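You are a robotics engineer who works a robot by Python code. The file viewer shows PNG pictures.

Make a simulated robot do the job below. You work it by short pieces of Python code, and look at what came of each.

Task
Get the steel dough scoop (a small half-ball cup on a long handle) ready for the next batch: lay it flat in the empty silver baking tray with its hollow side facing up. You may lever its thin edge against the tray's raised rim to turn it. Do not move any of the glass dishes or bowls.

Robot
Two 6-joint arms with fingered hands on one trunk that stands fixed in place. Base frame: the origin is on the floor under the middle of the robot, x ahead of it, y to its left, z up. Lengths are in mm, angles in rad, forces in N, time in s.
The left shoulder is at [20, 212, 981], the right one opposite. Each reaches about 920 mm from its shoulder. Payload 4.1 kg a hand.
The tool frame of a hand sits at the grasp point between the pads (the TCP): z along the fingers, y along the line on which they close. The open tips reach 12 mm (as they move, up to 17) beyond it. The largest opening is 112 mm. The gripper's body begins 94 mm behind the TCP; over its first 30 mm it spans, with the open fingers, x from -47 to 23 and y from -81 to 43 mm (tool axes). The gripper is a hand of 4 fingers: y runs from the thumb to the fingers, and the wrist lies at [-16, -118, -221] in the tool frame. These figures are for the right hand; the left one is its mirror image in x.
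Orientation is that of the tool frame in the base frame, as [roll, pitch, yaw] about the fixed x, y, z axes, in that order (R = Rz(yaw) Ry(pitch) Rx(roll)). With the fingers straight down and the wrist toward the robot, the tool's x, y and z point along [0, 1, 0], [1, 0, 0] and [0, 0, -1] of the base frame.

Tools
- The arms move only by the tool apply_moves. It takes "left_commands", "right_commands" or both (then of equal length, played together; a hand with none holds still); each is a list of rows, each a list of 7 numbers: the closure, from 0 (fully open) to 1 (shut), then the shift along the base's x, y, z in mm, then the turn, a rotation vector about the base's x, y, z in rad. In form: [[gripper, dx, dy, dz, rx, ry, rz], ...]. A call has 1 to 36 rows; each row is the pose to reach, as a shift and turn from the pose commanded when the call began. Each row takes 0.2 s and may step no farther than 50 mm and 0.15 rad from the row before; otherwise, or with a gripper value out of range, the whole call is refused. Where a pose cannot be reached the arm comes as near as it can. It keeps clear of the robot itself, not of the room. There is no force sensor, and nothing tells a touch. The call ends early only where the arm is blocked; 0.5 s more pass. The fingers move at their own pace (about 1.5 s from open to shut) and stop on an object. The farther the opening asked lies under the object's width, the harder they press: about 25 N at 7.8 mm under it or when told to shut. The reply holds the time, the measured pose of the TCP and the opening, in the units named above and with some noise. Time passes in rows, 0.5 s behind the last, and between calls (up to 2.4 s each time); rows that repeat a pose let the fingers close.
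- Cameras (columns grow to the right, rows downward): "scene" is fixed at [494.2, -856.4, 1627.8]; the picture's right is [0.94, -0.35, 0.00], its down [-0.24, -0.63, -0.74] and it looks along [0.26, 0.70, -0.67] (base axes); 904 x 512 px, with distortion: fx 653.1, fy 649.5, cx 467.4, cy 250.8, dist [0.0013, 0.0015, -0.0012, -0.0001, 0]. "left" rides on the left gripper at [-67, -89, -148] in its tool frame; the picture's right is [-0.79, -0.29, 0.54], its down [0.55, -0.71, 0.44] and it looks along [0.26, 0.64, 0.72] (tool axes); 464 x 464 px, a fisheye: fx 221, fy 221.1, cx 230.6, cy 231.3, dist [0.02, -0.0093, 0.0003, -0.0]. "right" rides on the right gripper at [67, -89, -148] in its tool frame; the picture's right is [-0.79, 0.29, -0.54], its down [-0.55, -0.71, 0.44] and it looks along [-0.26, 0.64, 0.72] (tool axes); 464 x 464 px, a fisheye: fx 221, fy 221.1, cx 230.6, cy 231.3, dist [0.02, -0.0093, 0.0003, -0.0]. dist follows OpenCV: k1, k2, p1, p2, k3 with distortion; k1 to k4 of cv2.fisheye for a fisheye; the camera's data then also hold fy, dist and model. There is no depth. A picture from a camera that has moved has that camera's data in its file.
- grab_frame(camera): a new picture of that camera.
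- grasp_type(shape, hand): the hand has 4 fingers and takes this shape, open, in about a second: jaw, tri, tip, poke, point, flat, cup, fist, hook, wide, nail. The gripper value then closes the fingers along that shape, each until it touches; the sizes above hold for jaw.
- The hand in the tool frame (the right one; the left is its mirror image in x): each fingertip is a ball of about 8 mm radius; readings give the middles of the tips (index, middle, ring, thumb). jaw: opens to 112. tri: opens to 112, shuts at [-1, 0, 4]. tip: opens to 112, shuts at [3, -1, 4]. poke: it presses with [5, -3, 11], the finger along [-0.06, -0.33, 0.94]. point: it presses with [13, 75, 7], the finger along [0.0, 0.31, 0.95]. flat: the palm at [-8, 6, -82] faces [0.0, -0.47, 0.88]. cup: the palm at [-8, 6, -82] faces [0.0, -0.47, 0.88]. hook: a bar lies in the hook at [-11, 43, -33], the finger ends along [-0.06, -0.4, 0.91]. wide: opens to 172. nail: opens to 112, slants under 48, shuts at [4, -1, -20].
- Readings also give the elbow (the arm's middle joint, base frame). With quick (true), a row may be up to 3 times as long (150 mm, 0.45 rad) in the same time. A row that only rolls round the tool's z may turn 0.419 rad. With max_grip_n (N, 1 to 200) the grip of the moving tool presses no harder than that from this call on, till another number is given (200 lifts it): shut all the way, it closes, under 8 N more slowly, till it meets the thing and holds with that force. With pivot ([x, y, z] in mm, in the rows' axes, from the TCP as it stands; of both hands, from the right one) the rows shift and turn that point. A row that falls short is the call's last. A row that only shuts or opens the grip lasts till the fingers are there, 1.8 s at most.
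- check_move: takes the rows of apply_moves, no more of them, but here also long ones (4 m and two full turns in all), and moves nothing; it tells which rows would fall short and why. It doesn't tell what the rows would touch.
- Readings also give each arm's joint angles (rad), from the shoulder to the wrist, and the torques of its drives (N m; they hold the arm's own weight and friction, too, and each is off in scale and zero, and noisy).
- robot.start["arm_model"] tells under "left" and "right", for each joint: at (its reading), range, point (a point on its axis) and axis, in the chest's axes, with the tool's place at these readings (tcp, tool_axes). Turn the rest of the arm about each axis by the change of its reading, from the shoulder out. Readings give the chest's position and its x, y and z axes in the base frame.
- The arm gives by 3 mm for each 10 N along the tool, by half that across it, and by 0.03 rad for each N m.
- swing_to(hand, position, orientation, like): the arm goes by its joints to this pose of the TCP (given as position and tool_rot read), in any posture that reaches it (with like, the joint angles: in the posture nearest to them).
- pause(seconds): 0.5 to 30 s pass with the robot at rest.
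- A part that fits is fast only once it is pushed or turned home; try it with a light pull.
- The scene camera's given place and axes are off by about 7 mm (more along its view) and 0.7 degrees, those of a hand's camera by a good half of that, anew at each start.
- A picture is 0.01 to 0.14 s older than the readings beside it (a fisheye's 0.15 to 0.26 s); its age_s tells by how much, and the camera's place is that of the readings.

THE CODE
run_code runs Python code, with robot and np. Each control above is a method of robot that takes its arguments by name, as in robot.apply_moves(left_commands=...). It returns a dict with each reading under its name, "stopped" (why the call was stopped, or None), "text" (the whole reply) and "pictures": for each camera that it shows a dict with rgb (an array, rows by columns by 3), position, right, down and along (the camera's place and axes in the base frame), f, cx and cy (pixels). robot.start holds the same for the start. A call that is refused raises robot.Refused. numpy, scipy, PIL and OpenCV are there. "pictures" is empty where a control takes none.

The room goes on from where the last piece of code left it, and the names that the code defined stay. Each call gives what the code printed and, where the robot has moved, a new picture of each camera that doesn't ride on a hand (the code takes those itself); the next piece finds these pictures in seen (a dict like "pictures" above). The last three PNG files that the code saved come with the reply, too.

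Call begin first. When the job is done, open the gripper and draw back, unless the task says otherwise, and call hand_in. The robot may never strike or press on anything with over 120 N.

Request:
begin()

```text
The code runs in /workdir/runs/start0.
time_s: 0.0
left_position: [535.1, 85.5, 1121.1]
left_tool_rot: [3.14, 0.001, 1.382]
left_width: 111.5
left_shape: jaw
left_fingertips: [[-12.3, 63.0, 3.0], [10.8, 64.0, 4.4], [34.0, 64.0, -0.1], [0.1, -64.4, 2.3]]
left_joint angles: [-0.583, 0.347, 0.0, 1.578, -0.66, 0.862, 0.628]
left_joint torques: [-4.77, -12.09, 0.1, -6.88, -1.39, -0.83, 0.09]
left_elbow: [150.5, 243.3, 1330.9]
right_position: [464.5, -285.6, 1185.8]
right_tool_rot: [3.141, 0.001, 1.382]
right_width: 111.2
right_shape: jaw
right_fingertips: [[11.2, 62.8, 3.7], [-10.5, 63.9, 3.4], [-34.1, 63.9, -0.1], [-0.4, -64.0, 2.4]]
right_joint angles: [-0.391, 0.028, 0.0, 1.63, -0.707, 1.091, 0.672]
right_joint torques: [-3.11, -6.53, -0.12, -7.31, -1.29, -0.8, 0.06]
right_elbow: [64.4, -319.5, 1333.5]
chest position: [0.1, 0.5, 980.8]
chest axes: [[1.0, 0.0, 0.0], [0.0, 1.0, 0.0], [0.0, 0.0, 1.0]]
at 0 s; pictures: scene
```

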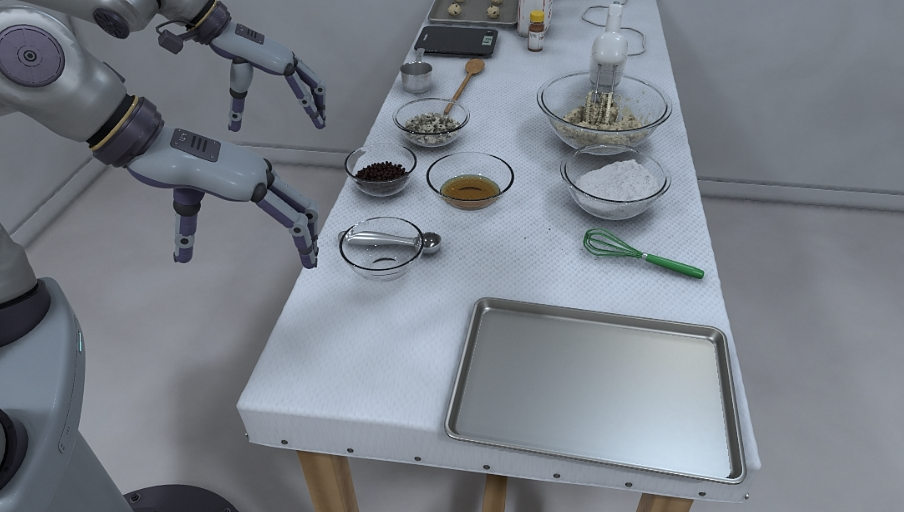

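```python
from PIL import Image
import cv2, json
print(robot.start.keys())
print(json.dumps(robot.start['arm_model'],default=str))
p=robot.start['pictures']['scene']
print({k:v for k,v in p.items() if k!='rgb'})
im=Image.fromarray(p['rgb'])
im.crop((320,190,480,300)).resize((1280,880),Image.LANCZOS).save('a.png')
for c in ['left','right']:
    r=robot.grab_frame(camera=c)
    q=r['pictures'][c]
    print({k:v for k,v in q.items() if k!='rgb'})
    Image.fromarray(q['rgb']).resize((928,928),Image.LANCZOS).save(c+'.png')
```

```text
dict_keys(['stopped', 'text', 'time_s', 'left_position', 'left_tool_rot', 'left_width', 'left_shape', 'left_fingertips', 'left_joint angles', 'left_joint torques', 'left_elbow', 'right_position', 'right_tool_rot', 'right_width', 'right_shape', 'right_fingertips', 'right_joint angles', 'right_joint torques', 'right_elbow', 'chest position', 'chest axes', 'pictures', 'arm_model'])
{"left": {"at": [-0.58329, 0.34732, 0.0, 1.57865, -0.66008, 0.86289, 0.62902], "range": [[-2.25147, 2.25147], [-1.46608, 2.05949], [0.0, 0.0], [0.03491, 2.56563], [-2.86234, 2.86234], [-2.00713, 2.00713], [-3.00197, 3.00197]], "point": [[20.0, 156.6, -151.4], [20.0, 211.9, 0.0], [51.7, 228.3, 105.8], [154.3, 244.4, 347.5], [235.1, 195.3, 368.5], [422.9, 124.1, 362.1], [464.3, 116.2, 306.2]], "axis": [[0.0, 0.3429, 0.9394], [0.5508, 0.784, -0.2862], [0.0, 0.0, 0.0], [0.5508, 0.784, -0.2862], [-0.7825, 0.6044, 0.1496], [0.6131, 0.7061, 0.3542], [-0.5912, 0.1128, 0.7986]], "slides": [false, false, false, false, false, false, false], "tcp": [535.9, 85.7, 140.7], "tool_axes": [[0.1874, 0.9823, 0.0001], [0.9823, -0.1874, 0.0001], [0.0001, 0.0001, -1.0]]}, "right": {"at": [-0.39026, 0.02758, 0.0, 1.63014, -0.70721, 1.09013, 0.67143], "range": [[-2.25147, 2.25147], [-1.46608,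 2.05949], [0.0, 0.0], [0.03491, 2.56563], [-2.86234, 2.86234], [-2.00713, 2.00713], [-3.00197, 3.00197]], "point": [[20.0, -156.6, -151.4], [20.0, -211.9, 0.0], [22.8, -249.1, 105.3], [63.1, -322.5, 354.7], [148.8, -299.1, 393.4], [346.0, -279.5, 426.1], [387.4, -287.3, 370.2]], "axis": [[0.0, 0.3429, -0.9394], [-0.3804, 0.8688, 0.3171], [0.0, 0.0, 0.0], [-0.3804, 0.8688, 0.3171], [0.9214, 0.3857, 0.0485], [-0.3413, 0.8622, -0.3743], [0.5912, -0.1127, -0.7987]], "slides": [false, false, false, false, false, false, false], "tcp": [465.2, -285.4, 204.7], "tool_axes": [[0.1874, 0.9823, 0.0001], [0.9823, -0.1874, 0.0], [0.0, 0.0001, -1.0]]}}
{'position': array([ 494.2, -856.4, 1627.8]), 'right': array([ 0.9356, -0.3532,  0.    ]), 'down': array([-0.236 , -0.6251, -0.744 ]), 'along': array([ 0.2628,  0.696 , -0.6682]), 'f': 653.1, 'cx': 467.4, 'cy': 250.8, 'fy': 649.5, 'dist': array([ 0.0013,  0.0015, -0.0012, -0.0001,  0.    ]), 'model': 'radial', 'age_s': 0.048}
{'position': array([ 435.7,   37.3, 1268.4]), 'right': array([-0.4293, -0.7248, -0.5389]), 'down': array([-0.594 ,  0.676 , -0.4361]), 'along': array([ 0.6804,  0.1329, -0.7207]), 'f': 221.0, 'cx': 230.6, 'cy': 231.3, 'fy': 221.1, 'dist': array([ 0.02  , -0.0093,  0.0003, -0.    ]), 'model': 'fisheye', 'age_s': 0.221}
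{'position': array([ 389.7, -203.8, 1333.2]), 'right': array([ 0.1327, -0.8332,  0.5369]), 'down': array([-0.8014, -0.409 , -0.4364]), 'along': array([ 0.5832, -0.3724, -0.7219]), 'f': 221.0, 'cx': 230.6, 'cy': 231.3, 'fy': 221.1, 'dist': array([ 0.02  , -0.0093,  0.0003, -0.    ]), 'model': 'fisheye', 'age_s': 0.176}
at 0 s; pictures: a.png, left.png, right.png
```

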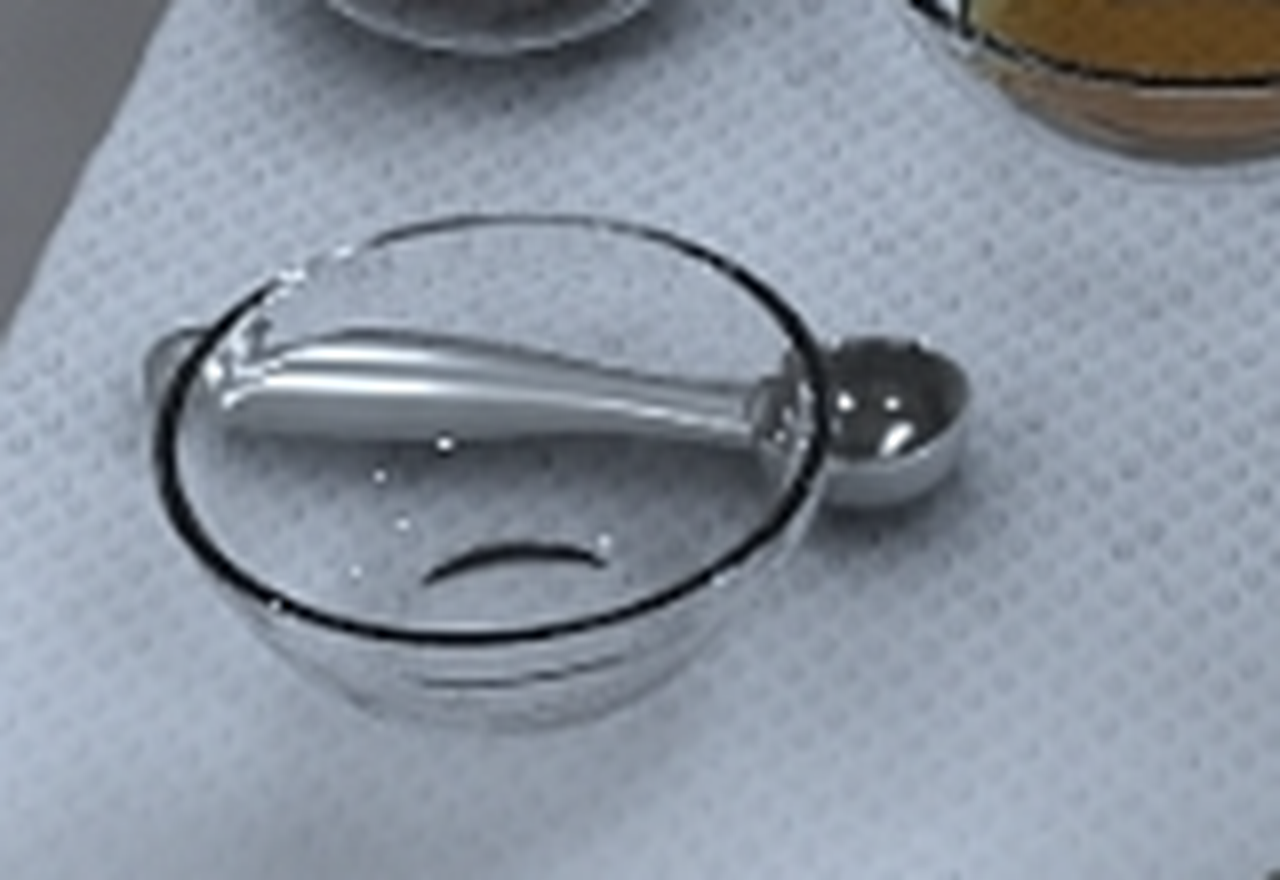

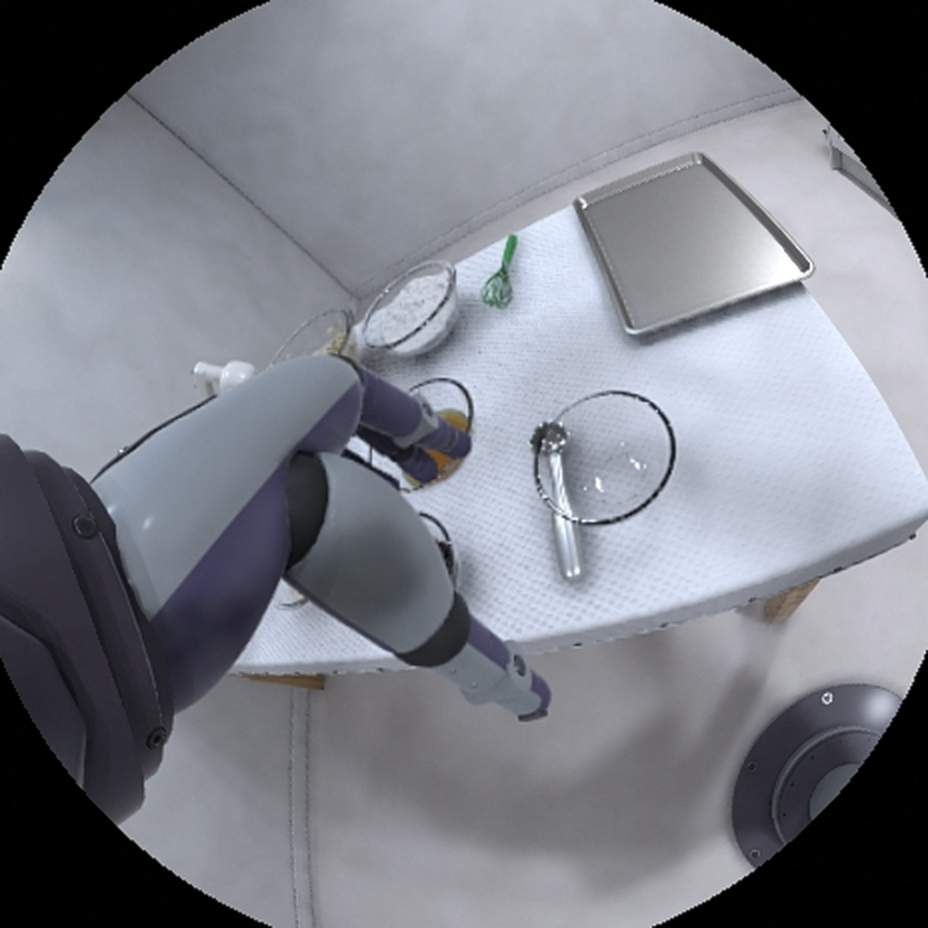

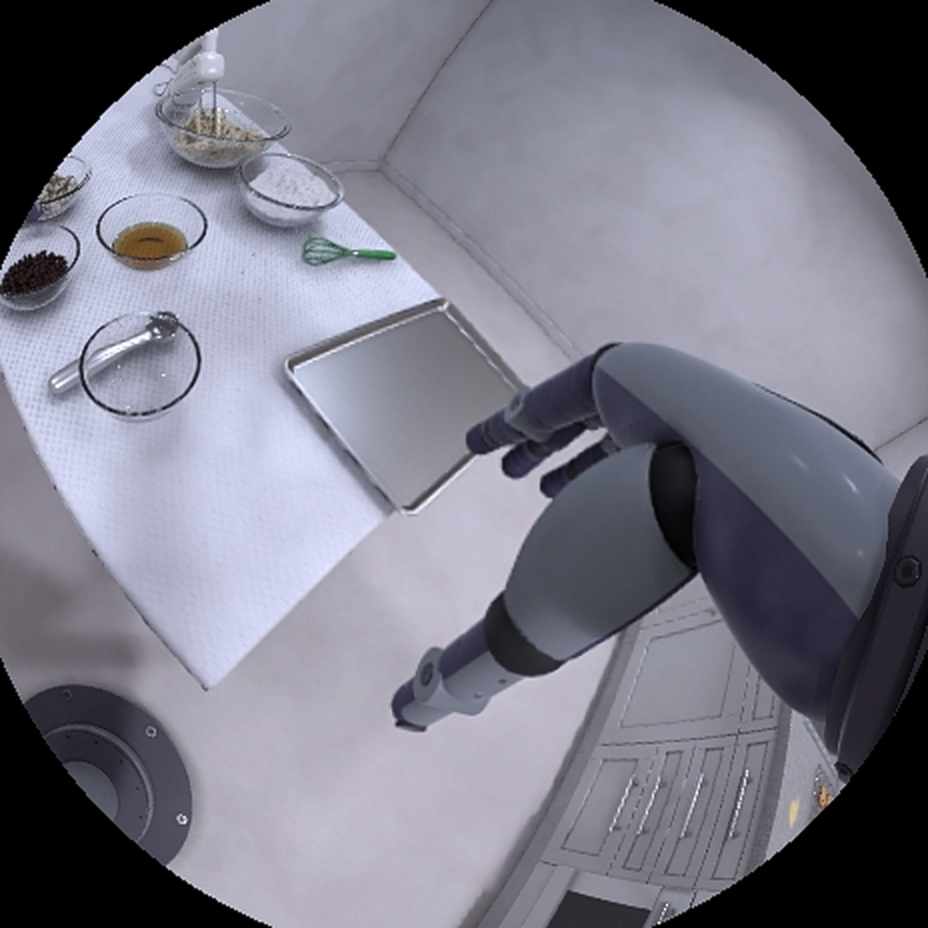

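```python
from scipy.spatial.transform import Rotation as Rot
def ray(p,u,v):
    K=np.array([[p['f'],0,p['cx']],[0,p['fy'],p['cy']],[0,0,1.]])
    pt=np.array([[[u,v]]],float)
    if p['model']=='fisheye':
        xd=(u-p['cx'])/p['f']; yd=(v-p['cy'])/p['fy']; td=np.hypot(xd,yd); k=p['dist']
        t=td
        for i in range(20):
            t=td/(1+k[0]*t**2+k[1]*t**4+k[2]*t**6+k[3]*t**8)
        d=np.array([xd/td*np.sin(t),yd/td*np.sin(t),np.cos(t)])
    else:
        x,y=cv2.undistortPoints(pt,K,np.array(p['dist']))[0,0]; d=np.array([x,y,1.])
    d=d[0]*p['right']+d[1]*p['down']+d[2]*p['along']
    return np.array(p['position'],float),d/np.linalg.norm(d)
def proj(p,X):
    X=np.atleast_2d(np.array(X,float))-p['position']
    c=np.stack([X@p['right'],X@p['down'],X@p['along']],1)
    k=p['dist']
    if p['model']=='fisheye':
        r=np.hypot(c[:,0],c[:,1]); t=np.arctan2(r,c[:,2]); td=t*(1+k[0]*t**2+k[1]*t**4+k[2]*t**6+k[3]*t**8)
        return np.stack([p['cx']+p['f']*td*c[:,0]/r,p['cy']+p['fy']*td*c[:,1]/r],1)
    K=np.array([[p['f'],0,p['cx']],[0,p['fy'],p['cy']],[0,0,1.]])
    return cv2.projectPoints(c,np.zeros(3),np.zeros(3),K,np.array(k))[0][:,0]
def tri(*obs):
    A=np.zeros((3,3));b=np.zeros(3);rs=[]
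    for p,u,v in obs:
        o,d=ray(p,u,v);M=np.eye(3)-np.outer(d,d);A+=M;b+=M@o;rs.append((o,M))
    X=np.linalg.solve(A,b)
    return X.round(1),[round(float(np.linalg.norm(M@(X-o))),1) for o,M in rs]
def onz(p,u,v,z):
    o,d=ray(p,u,v);return (o+d*(z-o[2])/d[2]).round(1)
def grab(c):
    return robot.grab_frame(camera=c)['pictures'][c]
def crop(p,box,s,name):
    im=Image.fromarray(p['rgb']).crop(box); im.resize((im.width*s,im.height*s),Image.BICUBIC).save(name)
S0=robot.start['pictures']['scene'];L0=grab('left');R0=grab('right')
print('cup',tri((S0,431,240),(L0,275,218),(R0,82,162)))
print('end',tri((S0,339,235),(L0,286,288),(R0,26,193)))
print('tray c',tri((S0,481,298),(L0,316,167),(R0,143,181)))
print('tray c2',tri((S0,447,434),(L0,407,134),(R0,203,257)))
print('tray c3',tri((S0,722,328),(L0,287,101),(R0,222,150)))
print('whisk end',tri((S0,703,275),(L0,256,118),(R0,197,128)))
print('table corner',tri((S0,238,405),(R0,103,342)))
crop(L0,(250,185,350,300),9,'a.png');crop(R0,(15,140,115,220),10,'b.png')
```

```text
cup (array([754.4,  10.2, 857.4]), [10.8, 2.8, 9.8])
end (array([604.8,  90.7, 850.3]), [12.2, 5.4, 8.3])
tray c (array([ 787.2, -160. ,  855. ]), [9.7, 1.8, 9.2])
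tray c2 (array([ 651.5, -384.9,  856.9]), [11.3, 5.6, 6.0])
tray c3 (array([1120.1, -353.2,  850.5]), [8.4, 3.8, 6.6])
whisk end (array([1177.1, -228.6,  843.5]), [14.0, 5.8, 8.5])
table corner (array([ 382.3, -215.8,  822.5]), [4.4, 4.4])
at 0 s; pictures: a.png, b.png
```

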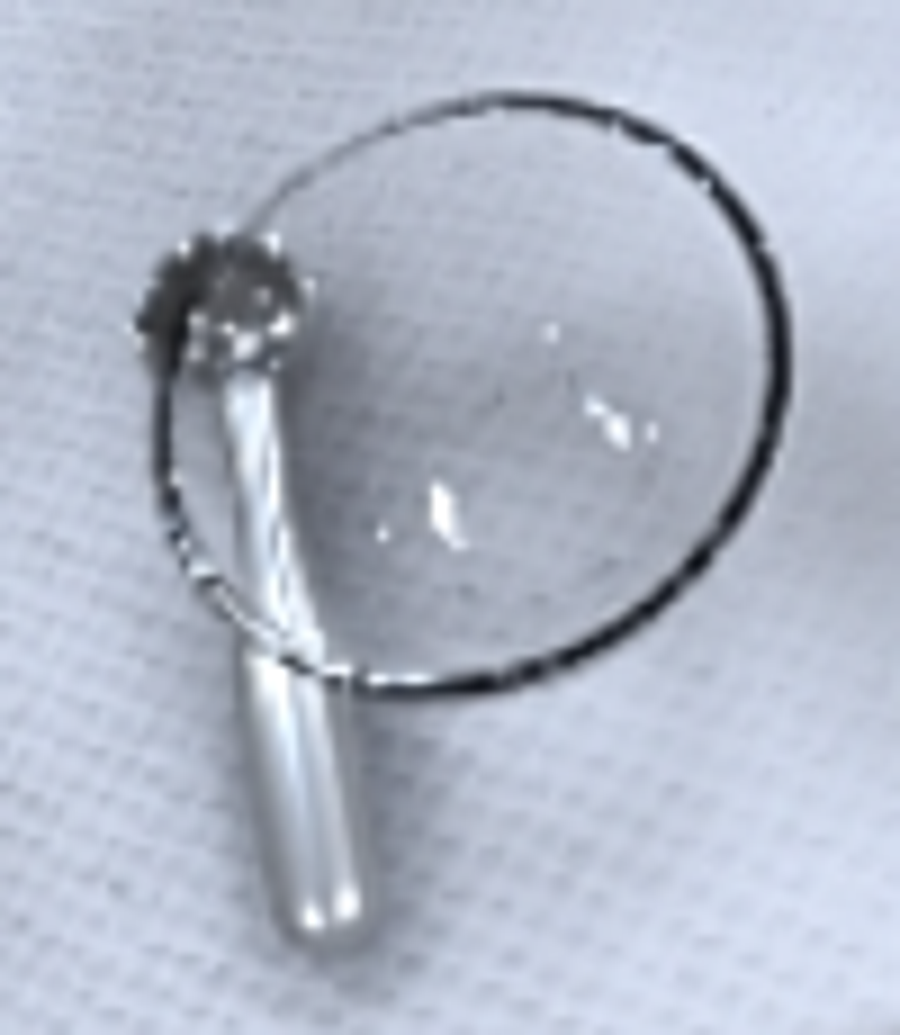

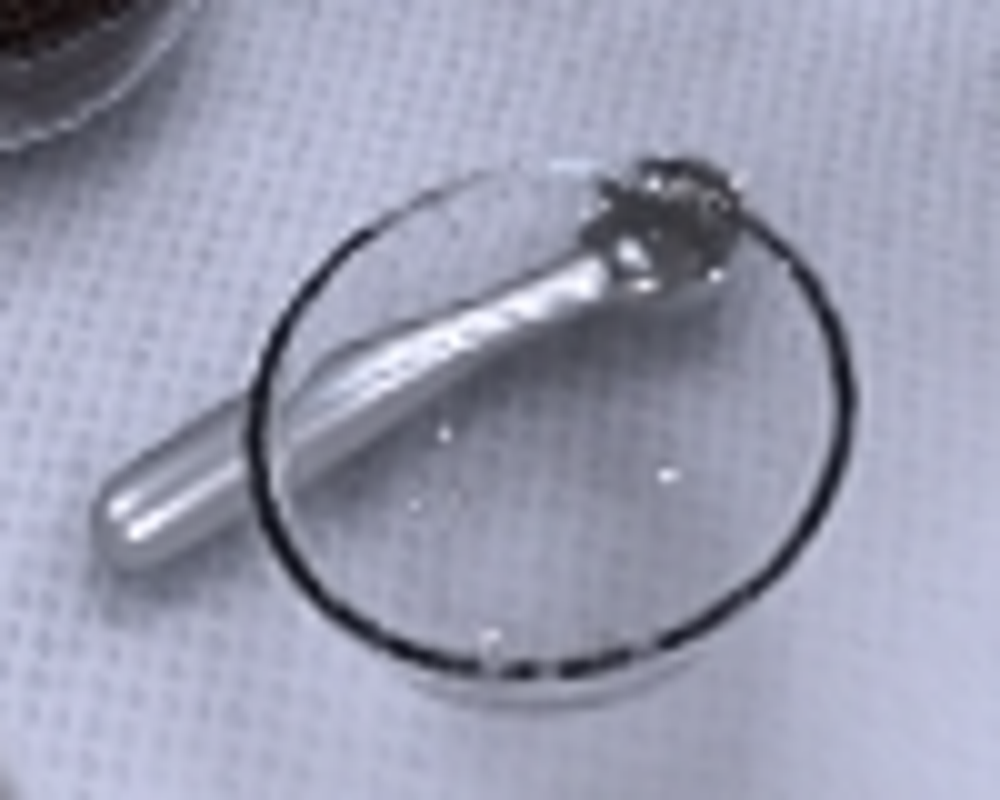

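```python
def RM(rpy): return Rot.from_euler('xyz',rpy).as_matrix()
def RPY(R): return Rot.from_matrix(R).as_euler('xyz')
last=robot.start
cmd={h:[np.array(last[h+'_position'],float),RM(last[h+'_tool_rot']),0.0] for h in ['left','right']}
def rows_to(h,wps,step=30,astep=0.1,start=None):
    p0,R0_,g0=cmd[h]; rows=[]; pp,RR,gg=p0,R0_,g0
    for (p,R,g) in wps:
        p=pp if p is None else np.array(p,float); R=RR if R is None else R; g=gg if g is None else g
        rv=Rot.from_matrix(R@RR.T).as_rotvec()
        n=int(max(1,np.ceil(np.linalg.norm(p-pp)/step),np.ceil(np.linalg.norm(rv)/astep)))
        for i in range(1,n+1):
            t=i/n; pi=pp+(p-pp)*t; Ri=Rot.from_rotvec(rv*t).as_matrix()@RR
            rows.append((pi,Ri,gg+(g-gg)*t))
        pp,RR,gg=p,R,g
    return rows
def rel(h,rows):
    p0,R0_,g0=cmd[h]
    return [[float(g),*map(float,p-p0),*map(float,Rot.from_matrix(R@R0_.T).as_rotvec())] for p,R,g in rows]
def show(r,h):
    print(h,r[h+'_position'],r[h+'_tool_rot'],'w',r[h+'_width'],'q',r[h+'_joint angles'],'stop',r['stopped'],'t',r['time_s'])
def go(h,wps,step=30,astep=0.1,**kw):
    global last
    rows=rows_to(h,wps,step,astep)
    for i in range(0,len(rows),36):
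        ch=rows[i:i+36]
        r=robot.apply_moves(**{h+'_commands':rel(h,ch)},**kw); last=r
        cmd[h]=[ch[-1][0],ch[-1][1],ch[-1][2]]
        err=np.linalg.norm(np.array(r[h+'_position'])-cmd[h][0])
        if r['stopped'] or err>8:
            print('PROBLEM',err,r['text'])
            cmd[h]=[np.array(r[h+'_position'],float),RM(r[h+'_tool_rot']),ch[-1][2]]
            break
    show(r,h); return r
def chk(h,wps):
    rows=rows_to(h,wps,1e9,1e9)
    r=robot.check_move(**{h+'_commands':rel(h,rows)}); print(r['text'])
def down(yaw):  # yaw: direction of tool y in base
    return RM([np.pi,0,yaw+np.pi/2])
chk('left',[([620,170,1020],down(-0.5),0)])
```

```text
every row is in reach
left fingertips at the last pose, as now bent (base frame): [[670.0, 129.0, 1016.0], [682.0, 149.0, 1016.0], [693.0, 169.0, 1020.0], [565.0, 201.0, 1018.0]]
at 0 s; pictures: scene
```

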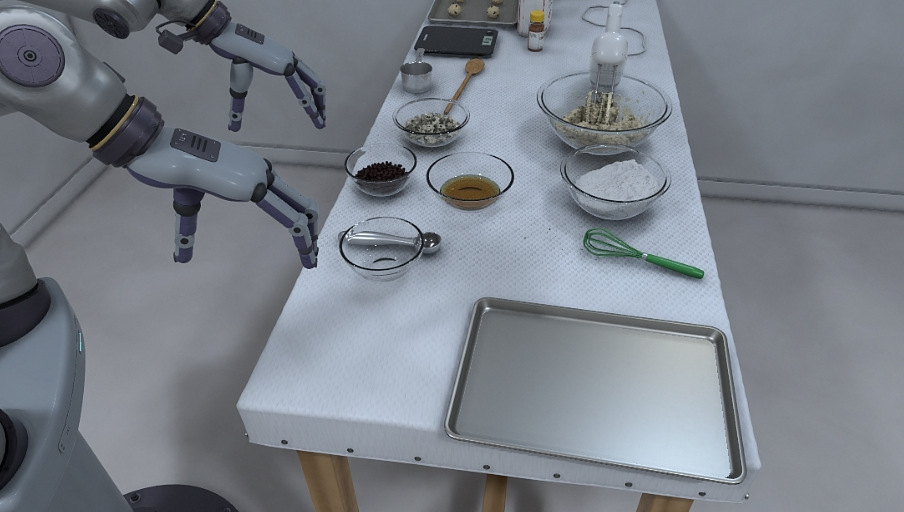

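```python
go('left',[([720,170,1100],down(-0.5),0),([720,170,990],None,0)])
L1=grab('left')
crop(L1,(0,0,464,464),2,'a.png')
c=proj(L1,[680,50,850])[0].astype(int);print(c)
crop(L1,(c[0]-80,c[1]-80,c[0]+80,c[1]+80),6,'b.png')
```

```text
PROBLEM 120.09304725919812 time_s: 1.8
left_position: [683.9, 153.2, 1103.3]
left_tool_rot: [-3.139, 0.0, 1.128]
left_width: 111.7
left_shape: jaw
left_fingertips: [[-12.3, 63.0, 3.0], [10.8, 64.0, 4.4], [34.0, 64.0, -0.1], [0.1, -64.4, 2.3]]
left_joint angles: [-0.302, 0.929, 0.0, 0.337, -0.199, 1.337, -0.251]
left_joint torques: [-7.8, -21.36, 0.17, -5.66, -0.81, -1.01, 0.13]
left_elbow: [323.2, 188.4, 1194.9]
left hand out of reach, approached as far as the arm can: row 6 (row 6: the arm is stretched; short by 10.0 mm and 0.017 rad)
right_position: [464.6, -285.5, 1185.7]
right_tool_rot: [3.141, 0.001, 1.382]
right_width: 111.2
right_shape: jaw
right_fingertips: [[11.2, 62.8, 3.7], [-10.5, 63.9, 3.4], [-34.1, 63.9, -0.1], [-0.4, -64.0, 2.4]]
right_joint angles: [-0.391, 0.028, 0.0, 1.63, -0.707, 1.089, 0.672]
right_joint torques: [-2.99, -6.44, -0.16, -7.7, -1.22, -0.73, 0.01]
right_elbow: [64.4, -319.5, 1333.5]
left joints allow a turn about the tool's z of: [0.0, -1.047]
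chest position: [0.1, 0.5, 980.8]
chest axes: [[1.0, 0.0, 0.0], [0.0, 1.0, 0.0], [0.0, 0.0, 1.0]]
left [683.9, 153.2, 1103.3] [-3.139, 0.0, 1.128] w 111.7 q [-0.302, 0.929, 0.0, 0.337, -0.199, 1.337, -0.251] stop None t 1.8
[341 267]
at 2 s; pictures: scene, a.png, b.png
```

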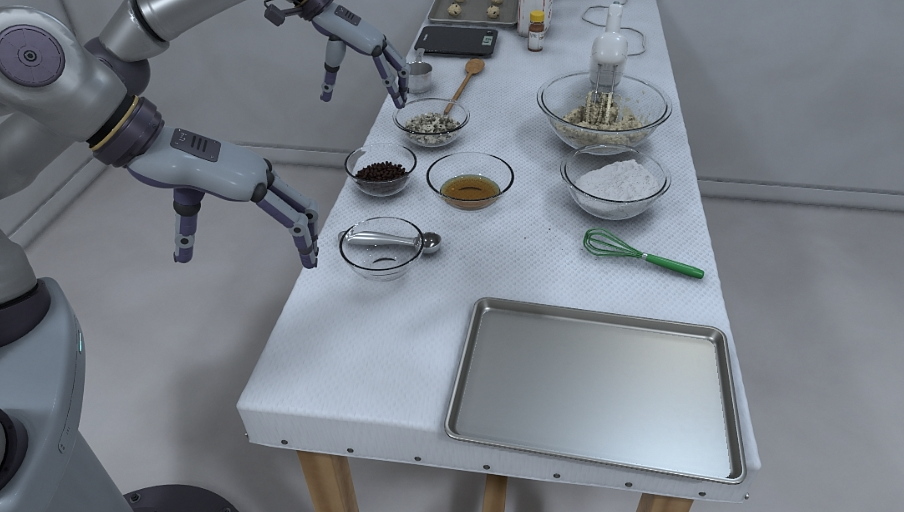

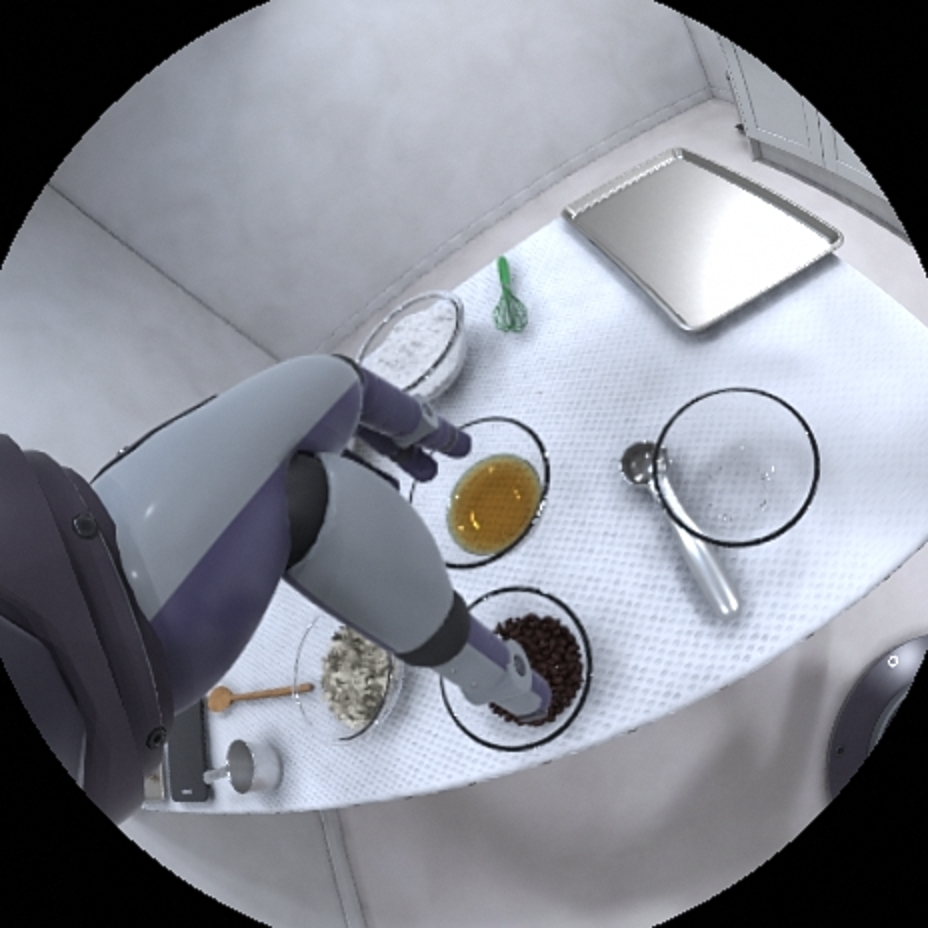

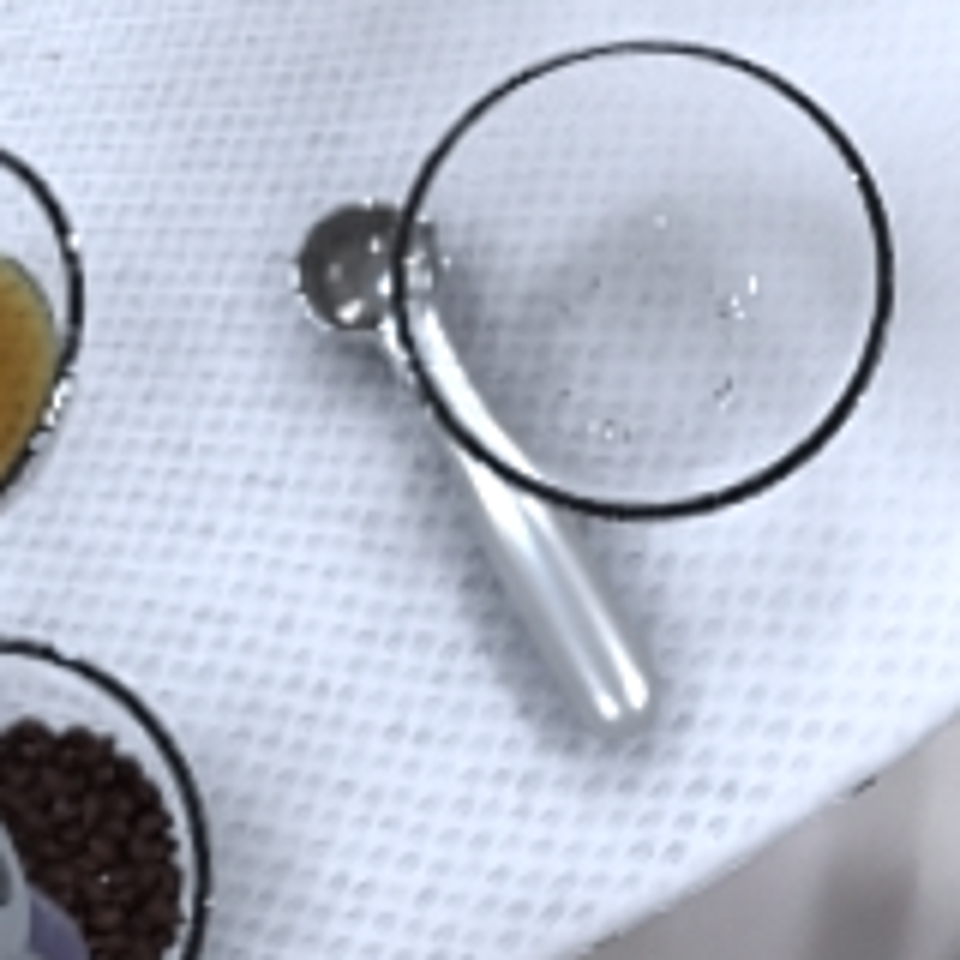

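```python
from scipy.optimize import least_squares
AM=robot.start['arm_model']; CH=np.array([0,0,981.])
def fk(h,q,full=False):
    m=AM[h]; T=np.eye(4); pts=[]
    for i in range(7):
        a=np.array(m['axis'][i],float); p=np.array(m['point'][i],float)
        pts.append(T[:3,:3]@p+T[:3,3]+CH)
        if i==2: continue
        R=Rot.from_rotvec(a/np.linalg.norm(a)*(q[i]-m['at'][i])).as_matrix()
        M=np.eye(4);M[:3,:3]=R;M[:3,3]=p-R@p;T=T@M
    P=T[:3,:3]@np.array(m['tcp'])+T[:3,3]+CH; R=T[:3,:3]@np.array(m['tool_axes']).T
    return (P,R,pts) if full else (P,R)
IDX=[0,1,3,4,5,6]
def ik(h,P,R,q0=None):
    m=AM[h]; rg=np.array(m['range'])[IDX]
    q0=np.array(last[h+'_joint angles'] if q0 is None else q0,float)
    def f(x):
        q=np.zeros(7);q[IDX]=x;p,r=fk(h,q)
        return np.r_[p-P,200*Rot.from_matrix(r@R.T).as_rotvec()]
    s=least_squares(f,np.clip(q0[IDX],rg[:,0]+1e-3,rg[:,1]-1e-3),bounds=(rg[:,0],rg[:,1]),max_nfev=60)
    q=np.zeros(7);q[IDX]=s.x
    return q.round(3),round(float(np.linalg.norm(s.fun)),1)
print(fk('left',last['left_joint angles']))
for P in [[700,150,990],[700,130,970],[680,130,970]]:
    print(ik('left',np.array(P),down(-0.44)))
print(tri((L0,275,218),(L1,322,232),(R0,82,162)))
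print(tri((L0,286,288),(L1,364,305),(R0,27,193)))
```

```text
(array([ 684.40307831,  152.55555526, 1102.3450913 ]), array([[ 4.28052738e-01,  9.03766397e-01, -3.04784736e-03],
       [ 9.03770940e-01, -4.28053771e-01,  3.54705311e-04],
       [-1.00104176e-03, -2.88587853e-03, -9.99995302e-01]]))
(array([-0.234,  0.82 ,  0.   ,  0.961, -0.22 ,  0.816, -0.204]), 0.0)
(array([-0.254,  0.833,  0.   ,  1.032, -0.253,  0.739, -0.15 ]), 0.0)
(array([-0.261,  0.76 ,  0.   ,  1.186, -0.285,  0.662, -0.105]), 0.0)
(array([745.2,  11.4, 874.2]), [1.8, 3.5, 3.6])
(array([605.1,  87.5, 865.4]), [1.2, 1.2, 0.1])
at 2 s; pictures: none, as the robot has not moved
```

```python
go('left',[([690,150,1050],down(-0.44),0),([720,140,985],None,0)])
L2=grab('left')
crop(L2,(0,0,464,464),2,'a.png')
c=proj(L2,[680,50,860])[0].astype(int);print(c)
crop(L2,(c[0]-100,c[1]-100,c[0]+100,c[1]+100),5,'b.png')
```

```text
left [721.0, 141.7, 985.0] [-3.14, 0.002, 1.132] w 111.7 q [-0.237, 0.923, 0.0, 0.766, -0.206, 0.908, -0.225] stop None t 3.3
[349 258]
at 3 s; pictures: scene, a.png, b.png
```

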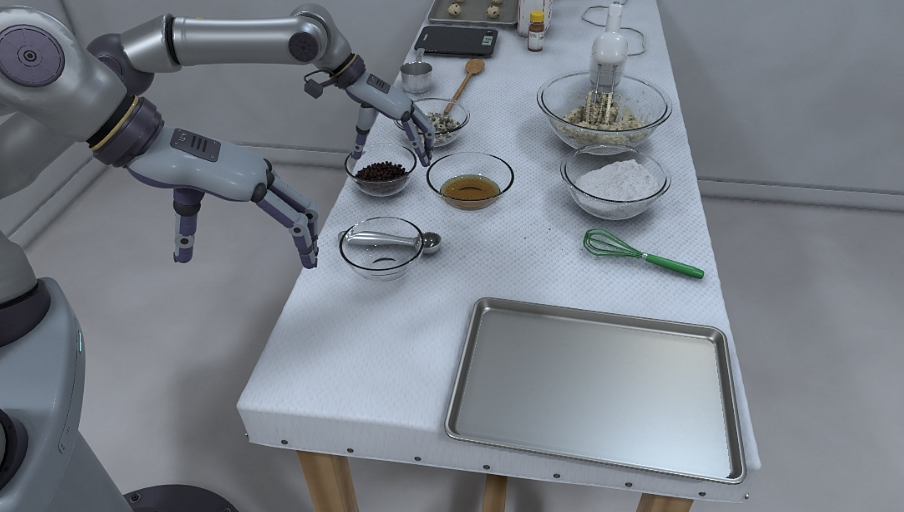

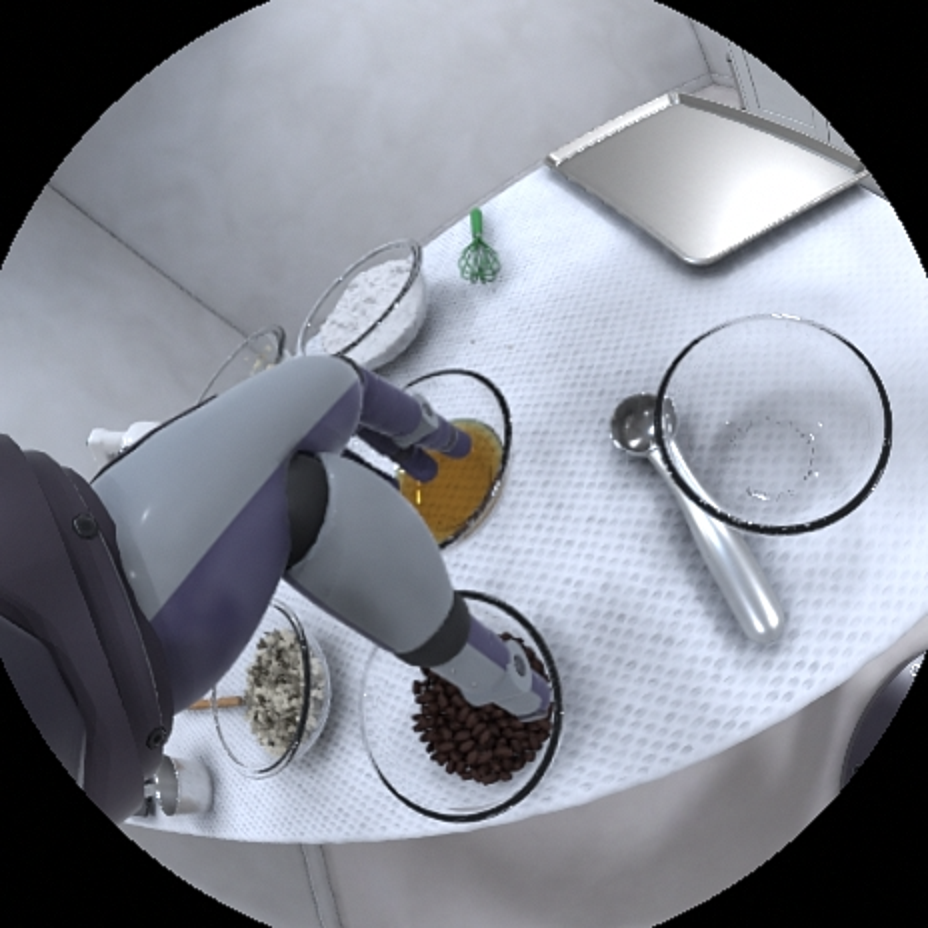

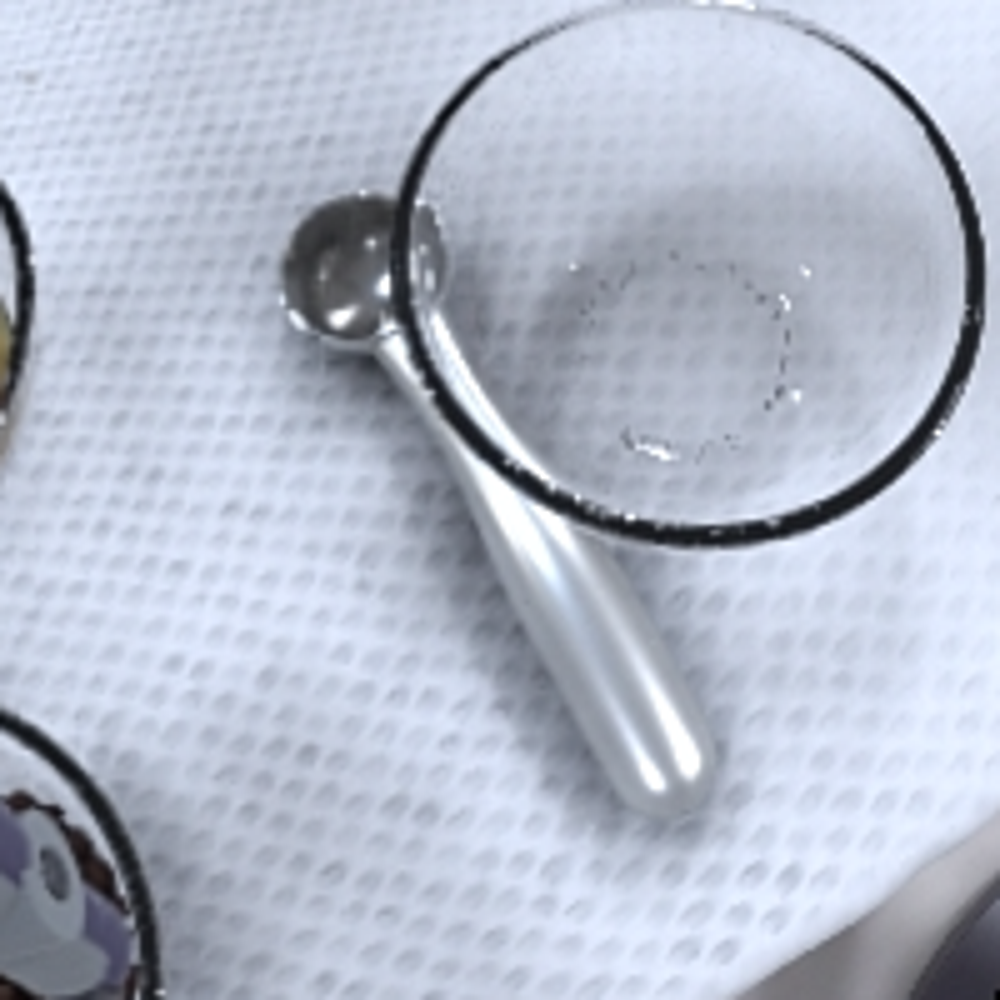

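```python
from scipy.ndimage import map_coordinates, gaussian_filter
from scipy.optimize import minimize
def gray(p): return p['rgb'].astype(float).mean(2)
def circ(x,n=120):
    a=np.linspace(0,2*np.pi,n,endpoint=False)
    return np.stack([x[0]+x[3]*np.cos(a),x[1]+x[3]*np.sin(a),np.full(n,x[2])],1)
def fitrim(ps,x0):
    x=np.array(x0,float)
    for sg in [4,2,1,0.6]:
        gs=[gaussian_filter(gray(p),sg)-gaussian_filter(gray(p),sg*3) for p in ps]
        def f(x):
            s=0
            for p,g in zip(ps,gs):
                uv=proj(p,circ(x)); s+=map_coordinates(g,[uv[:,1],uv[:,0]],order=1).mean()
            return s
        x=minimize(f,x,method='Nelder-Mead',options=dict(initial_simplex=x+np.vstack([np.zeros(4),np.eye(4)*sg]))).x
    return x.round(1),f(x)
print(tri((L0,302.5,229),(L1,368,233),(L2,386,212),(R0,70,183)))
B1=fitrim([L0,L1,L2],[655,-10,920,68]);print(B1)
print(fitrim([L0,L1,L2,R0],B1[0]))
print(tri((L1,258,334),(L2,231,353)))
def top(p,z,x0,x1,y0,y1,s,name,grid=20,extra=[]):
    xs=np.arange(x1,x0,-1/s);ys=np.arange(y1,y0,-1/s)
    X,Y=np.meshgrid(xs,ys,indexing='ij')
    uv=proj(p,np.stack([X.ravel(),Y.ravel(),np.full(X.size,z)],1)).reshape(*X.shape,2).astype(np.float32)
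    im=cv2.remap(p['rgb'],uv[...,0],uv[...,1],cv2.INTER_CUBIC)
    for x in range(int(np.ceil(x0/grid)*grid),x1,grid):
        cv2.putText(im,str(x),(0,int((x1-x)*s)),0,0.4,(255,0,0),1)
        for y in range(int(np.ceil(y0/grid)*grid),y1,grid):
            cv2.circle(im,(int((y1-y)*s),int((x1-x)*s)),1,(255,0,0),-1)
    for y in range(int(np.ceil(y0/grid)*grid),y1,grid):
        cv2.putText(im,str(y),(int((y1-y)*s)-10,12),0,0.4,(255,0,0),1)
    for P in extra:
        for a in P: cv2.circle(im,(int((y1-a[1])*s),int((x1-a[0])*s)),2,(0,200,0),-1)
    Image.fromarray(im).save(name); return im
top(L2,862,560,800,-90,190,4,'a.png',extra=[circ(B1[0])]);
crop(L2,(300,190,345,240),20,'b.png')
```

```text
(array([658.5, -10.9, 900.7]), [0.6, 2.1, 2.2, 1.8])
(array([658.4, -11.1, 912.9,  68.4]), np.float64(-125.71958375173347))
(array([658.4, -11. , 913.1,  68.5]), np.float64(-153.27230992718324))
(array([720.2, 231.5, 889.5]), [0.2, 0.2])
at 3 s; pictures: a.png, b.png
```

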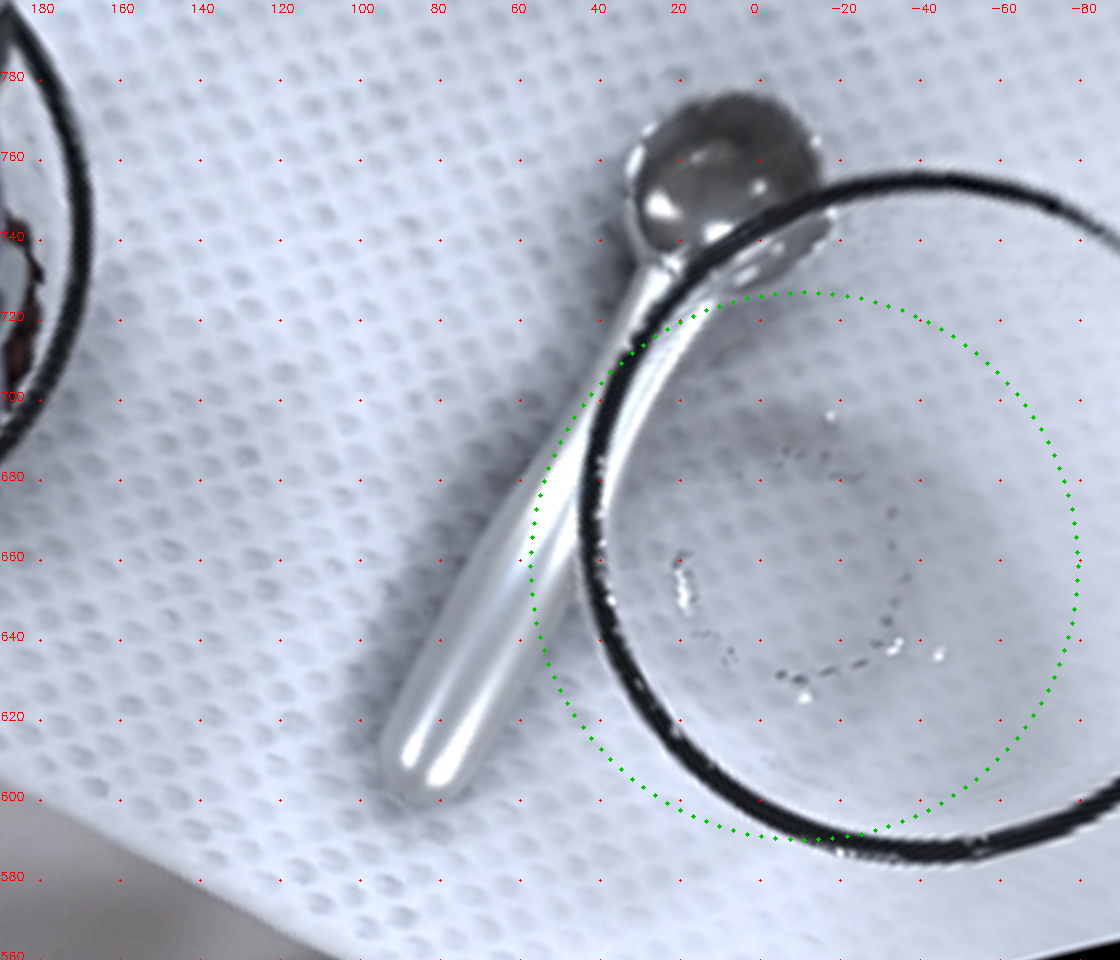

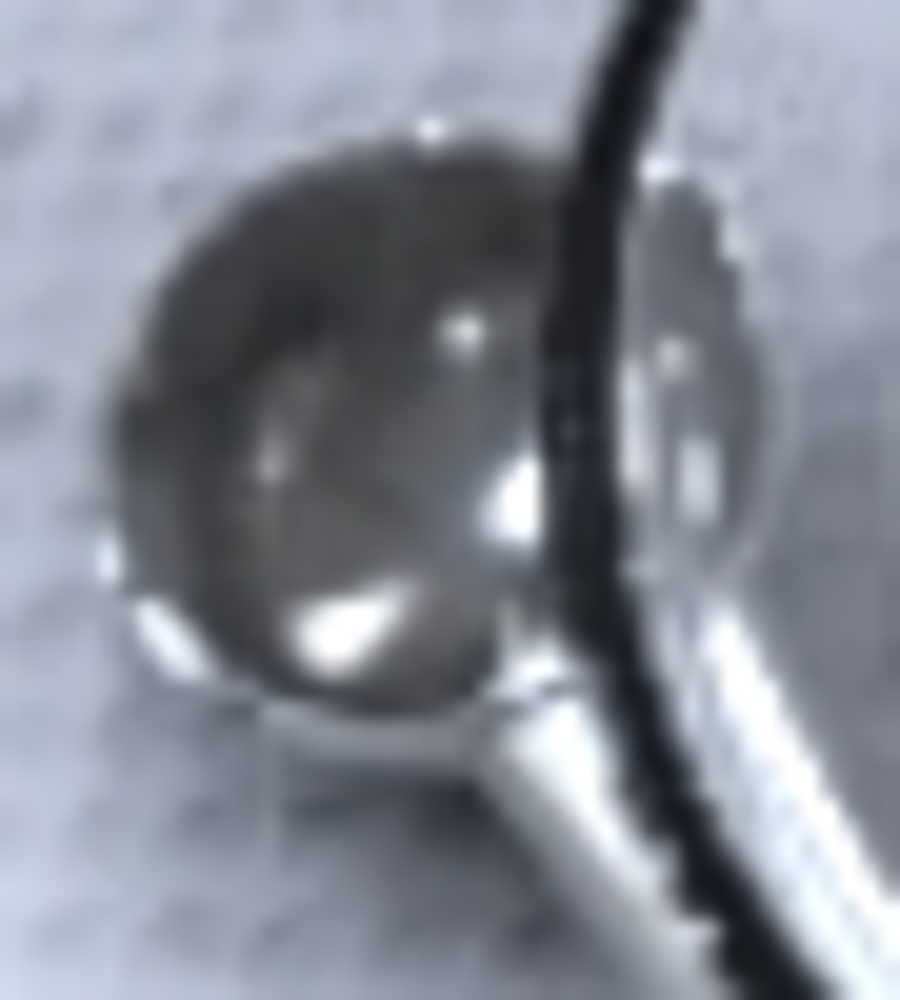

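```python
def patch(p,z,x0,x1,y0,y1,s=1):
    X,Y=np.meshgrid(np.arange(x0,x1,s),np.arange(y0,y1,s),indexing='ij')
    uv=proj(p,np.stack([X.ravel(),Y.ravel(),np.full(X.size,z)],1))
    g=map_coordinates(gray(p),[uv[:,1],uv[:,0]],order=1).reshape(X.shape)
    g=gaussian_filter(g,1)-gaussian_filter(g,6); return (g-g.mean())/g.std()
for box in [(640,760,90,150),(760,840,-100,0),(530,580,-100,20)]:
    print([(z,round(float((patch(L1,z,*box)*patch(L2,z,*box)).mean()),2)) for z in range(836,872,2)])
ims=[]
for sh in ['jaw','tri','tip','nail']:
    robot.grasp_type(shape=sh,hand='right'); cmd['right'][2]=0
    r=robot.apply_moves(right_commands=[[0.6,0,0,0,0,0,0]]*2); last=r
    print(sh,r['right_width'],r['right_fingertips'])
    s=grab('scene'); ims.append(np.array(Image.fromarray(s['rgb']).crop((120,120,340,290)).resize((660,510),Image.BICUBIC)))
    globals()['H_'+sh]=(s,grab('right'),r)
Image.fromarray(np.vstack([np.hstack(ims[:2]),np.hstack(ims[2:])])).save('a.png')
Image.fromarray(np.vstack([np.hstack([H_jaw[1]['rgb'],H_tri[1]['rgb']]),np.hstack([H_tip[1]['rgb'],H_nail[1]['rgb']])])).save('b.png')
```

```text
[(836, 0.56), (838, 0.56), (840, 0.55), (842, 0.55), (844, 0.55), (846, 0.55), (848, 0.55), (850, 0.55), (852, 0.54), (854, 0.54), (856, 0.54), (858, 0.53), (860, 0.53), (862, 0.53), (864, 0.52), (866, 0.52), (868, 0.51), (870, 0.51)]
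[(836, -0.34), (838, -0.29), (840, -0.21), (842, -0.09), (844, 0.02), (846, 0.08), (848, 0.1), (850, 0.12), (852, 0.17), (854, 0.25), (856, 0.37), (858, 0.47), (860, 0.52), (862, 0.55), (864, 0.58), (866, 0.62), (868, 0.65), (870, 0.64)]
[(836, 0.01), (838, 0.01), (840, 0.01), (842, 0.0), (844, 0.01), (846, 0.01), (848, 0.01), (850, 0.01), (852, 0.02), (854, 0.02), (856, 0.03), (858, 0.03), (860, 0.03), (862, 0.03), (864, 0.02), (866, 0.02), (868, 0.01), (870, 0.0)]
jaw 43.3 [[9.5, 27.5, 4.3], [-10.6, 29.7, 4.4], [-31.1, 31.0, 0.9], [-0.2, -29.9, 3.1]]
tri 43.7 [[9.3, 30.4, 3.7], [-11.6, 29.0, 4.4], [-27.1, -21.5, -44.4], [-0.6, -31.0, 2.7]]
tip 43.5 [[9.5, 29.0, 4.8], [-10.8, -16.4, -35.6], [-26.9, -20.8, -46.4], [0.0, -30.8, 3.2]]
nail 43.8 [[9.5, 28.5, -19.2], [-10.8, -16.4, -35.6], [-27.2, -20.8, -46.0], [1.1, -29.3, -17.9]]
at 15 s; pictures: scene, a.png, b.png
```

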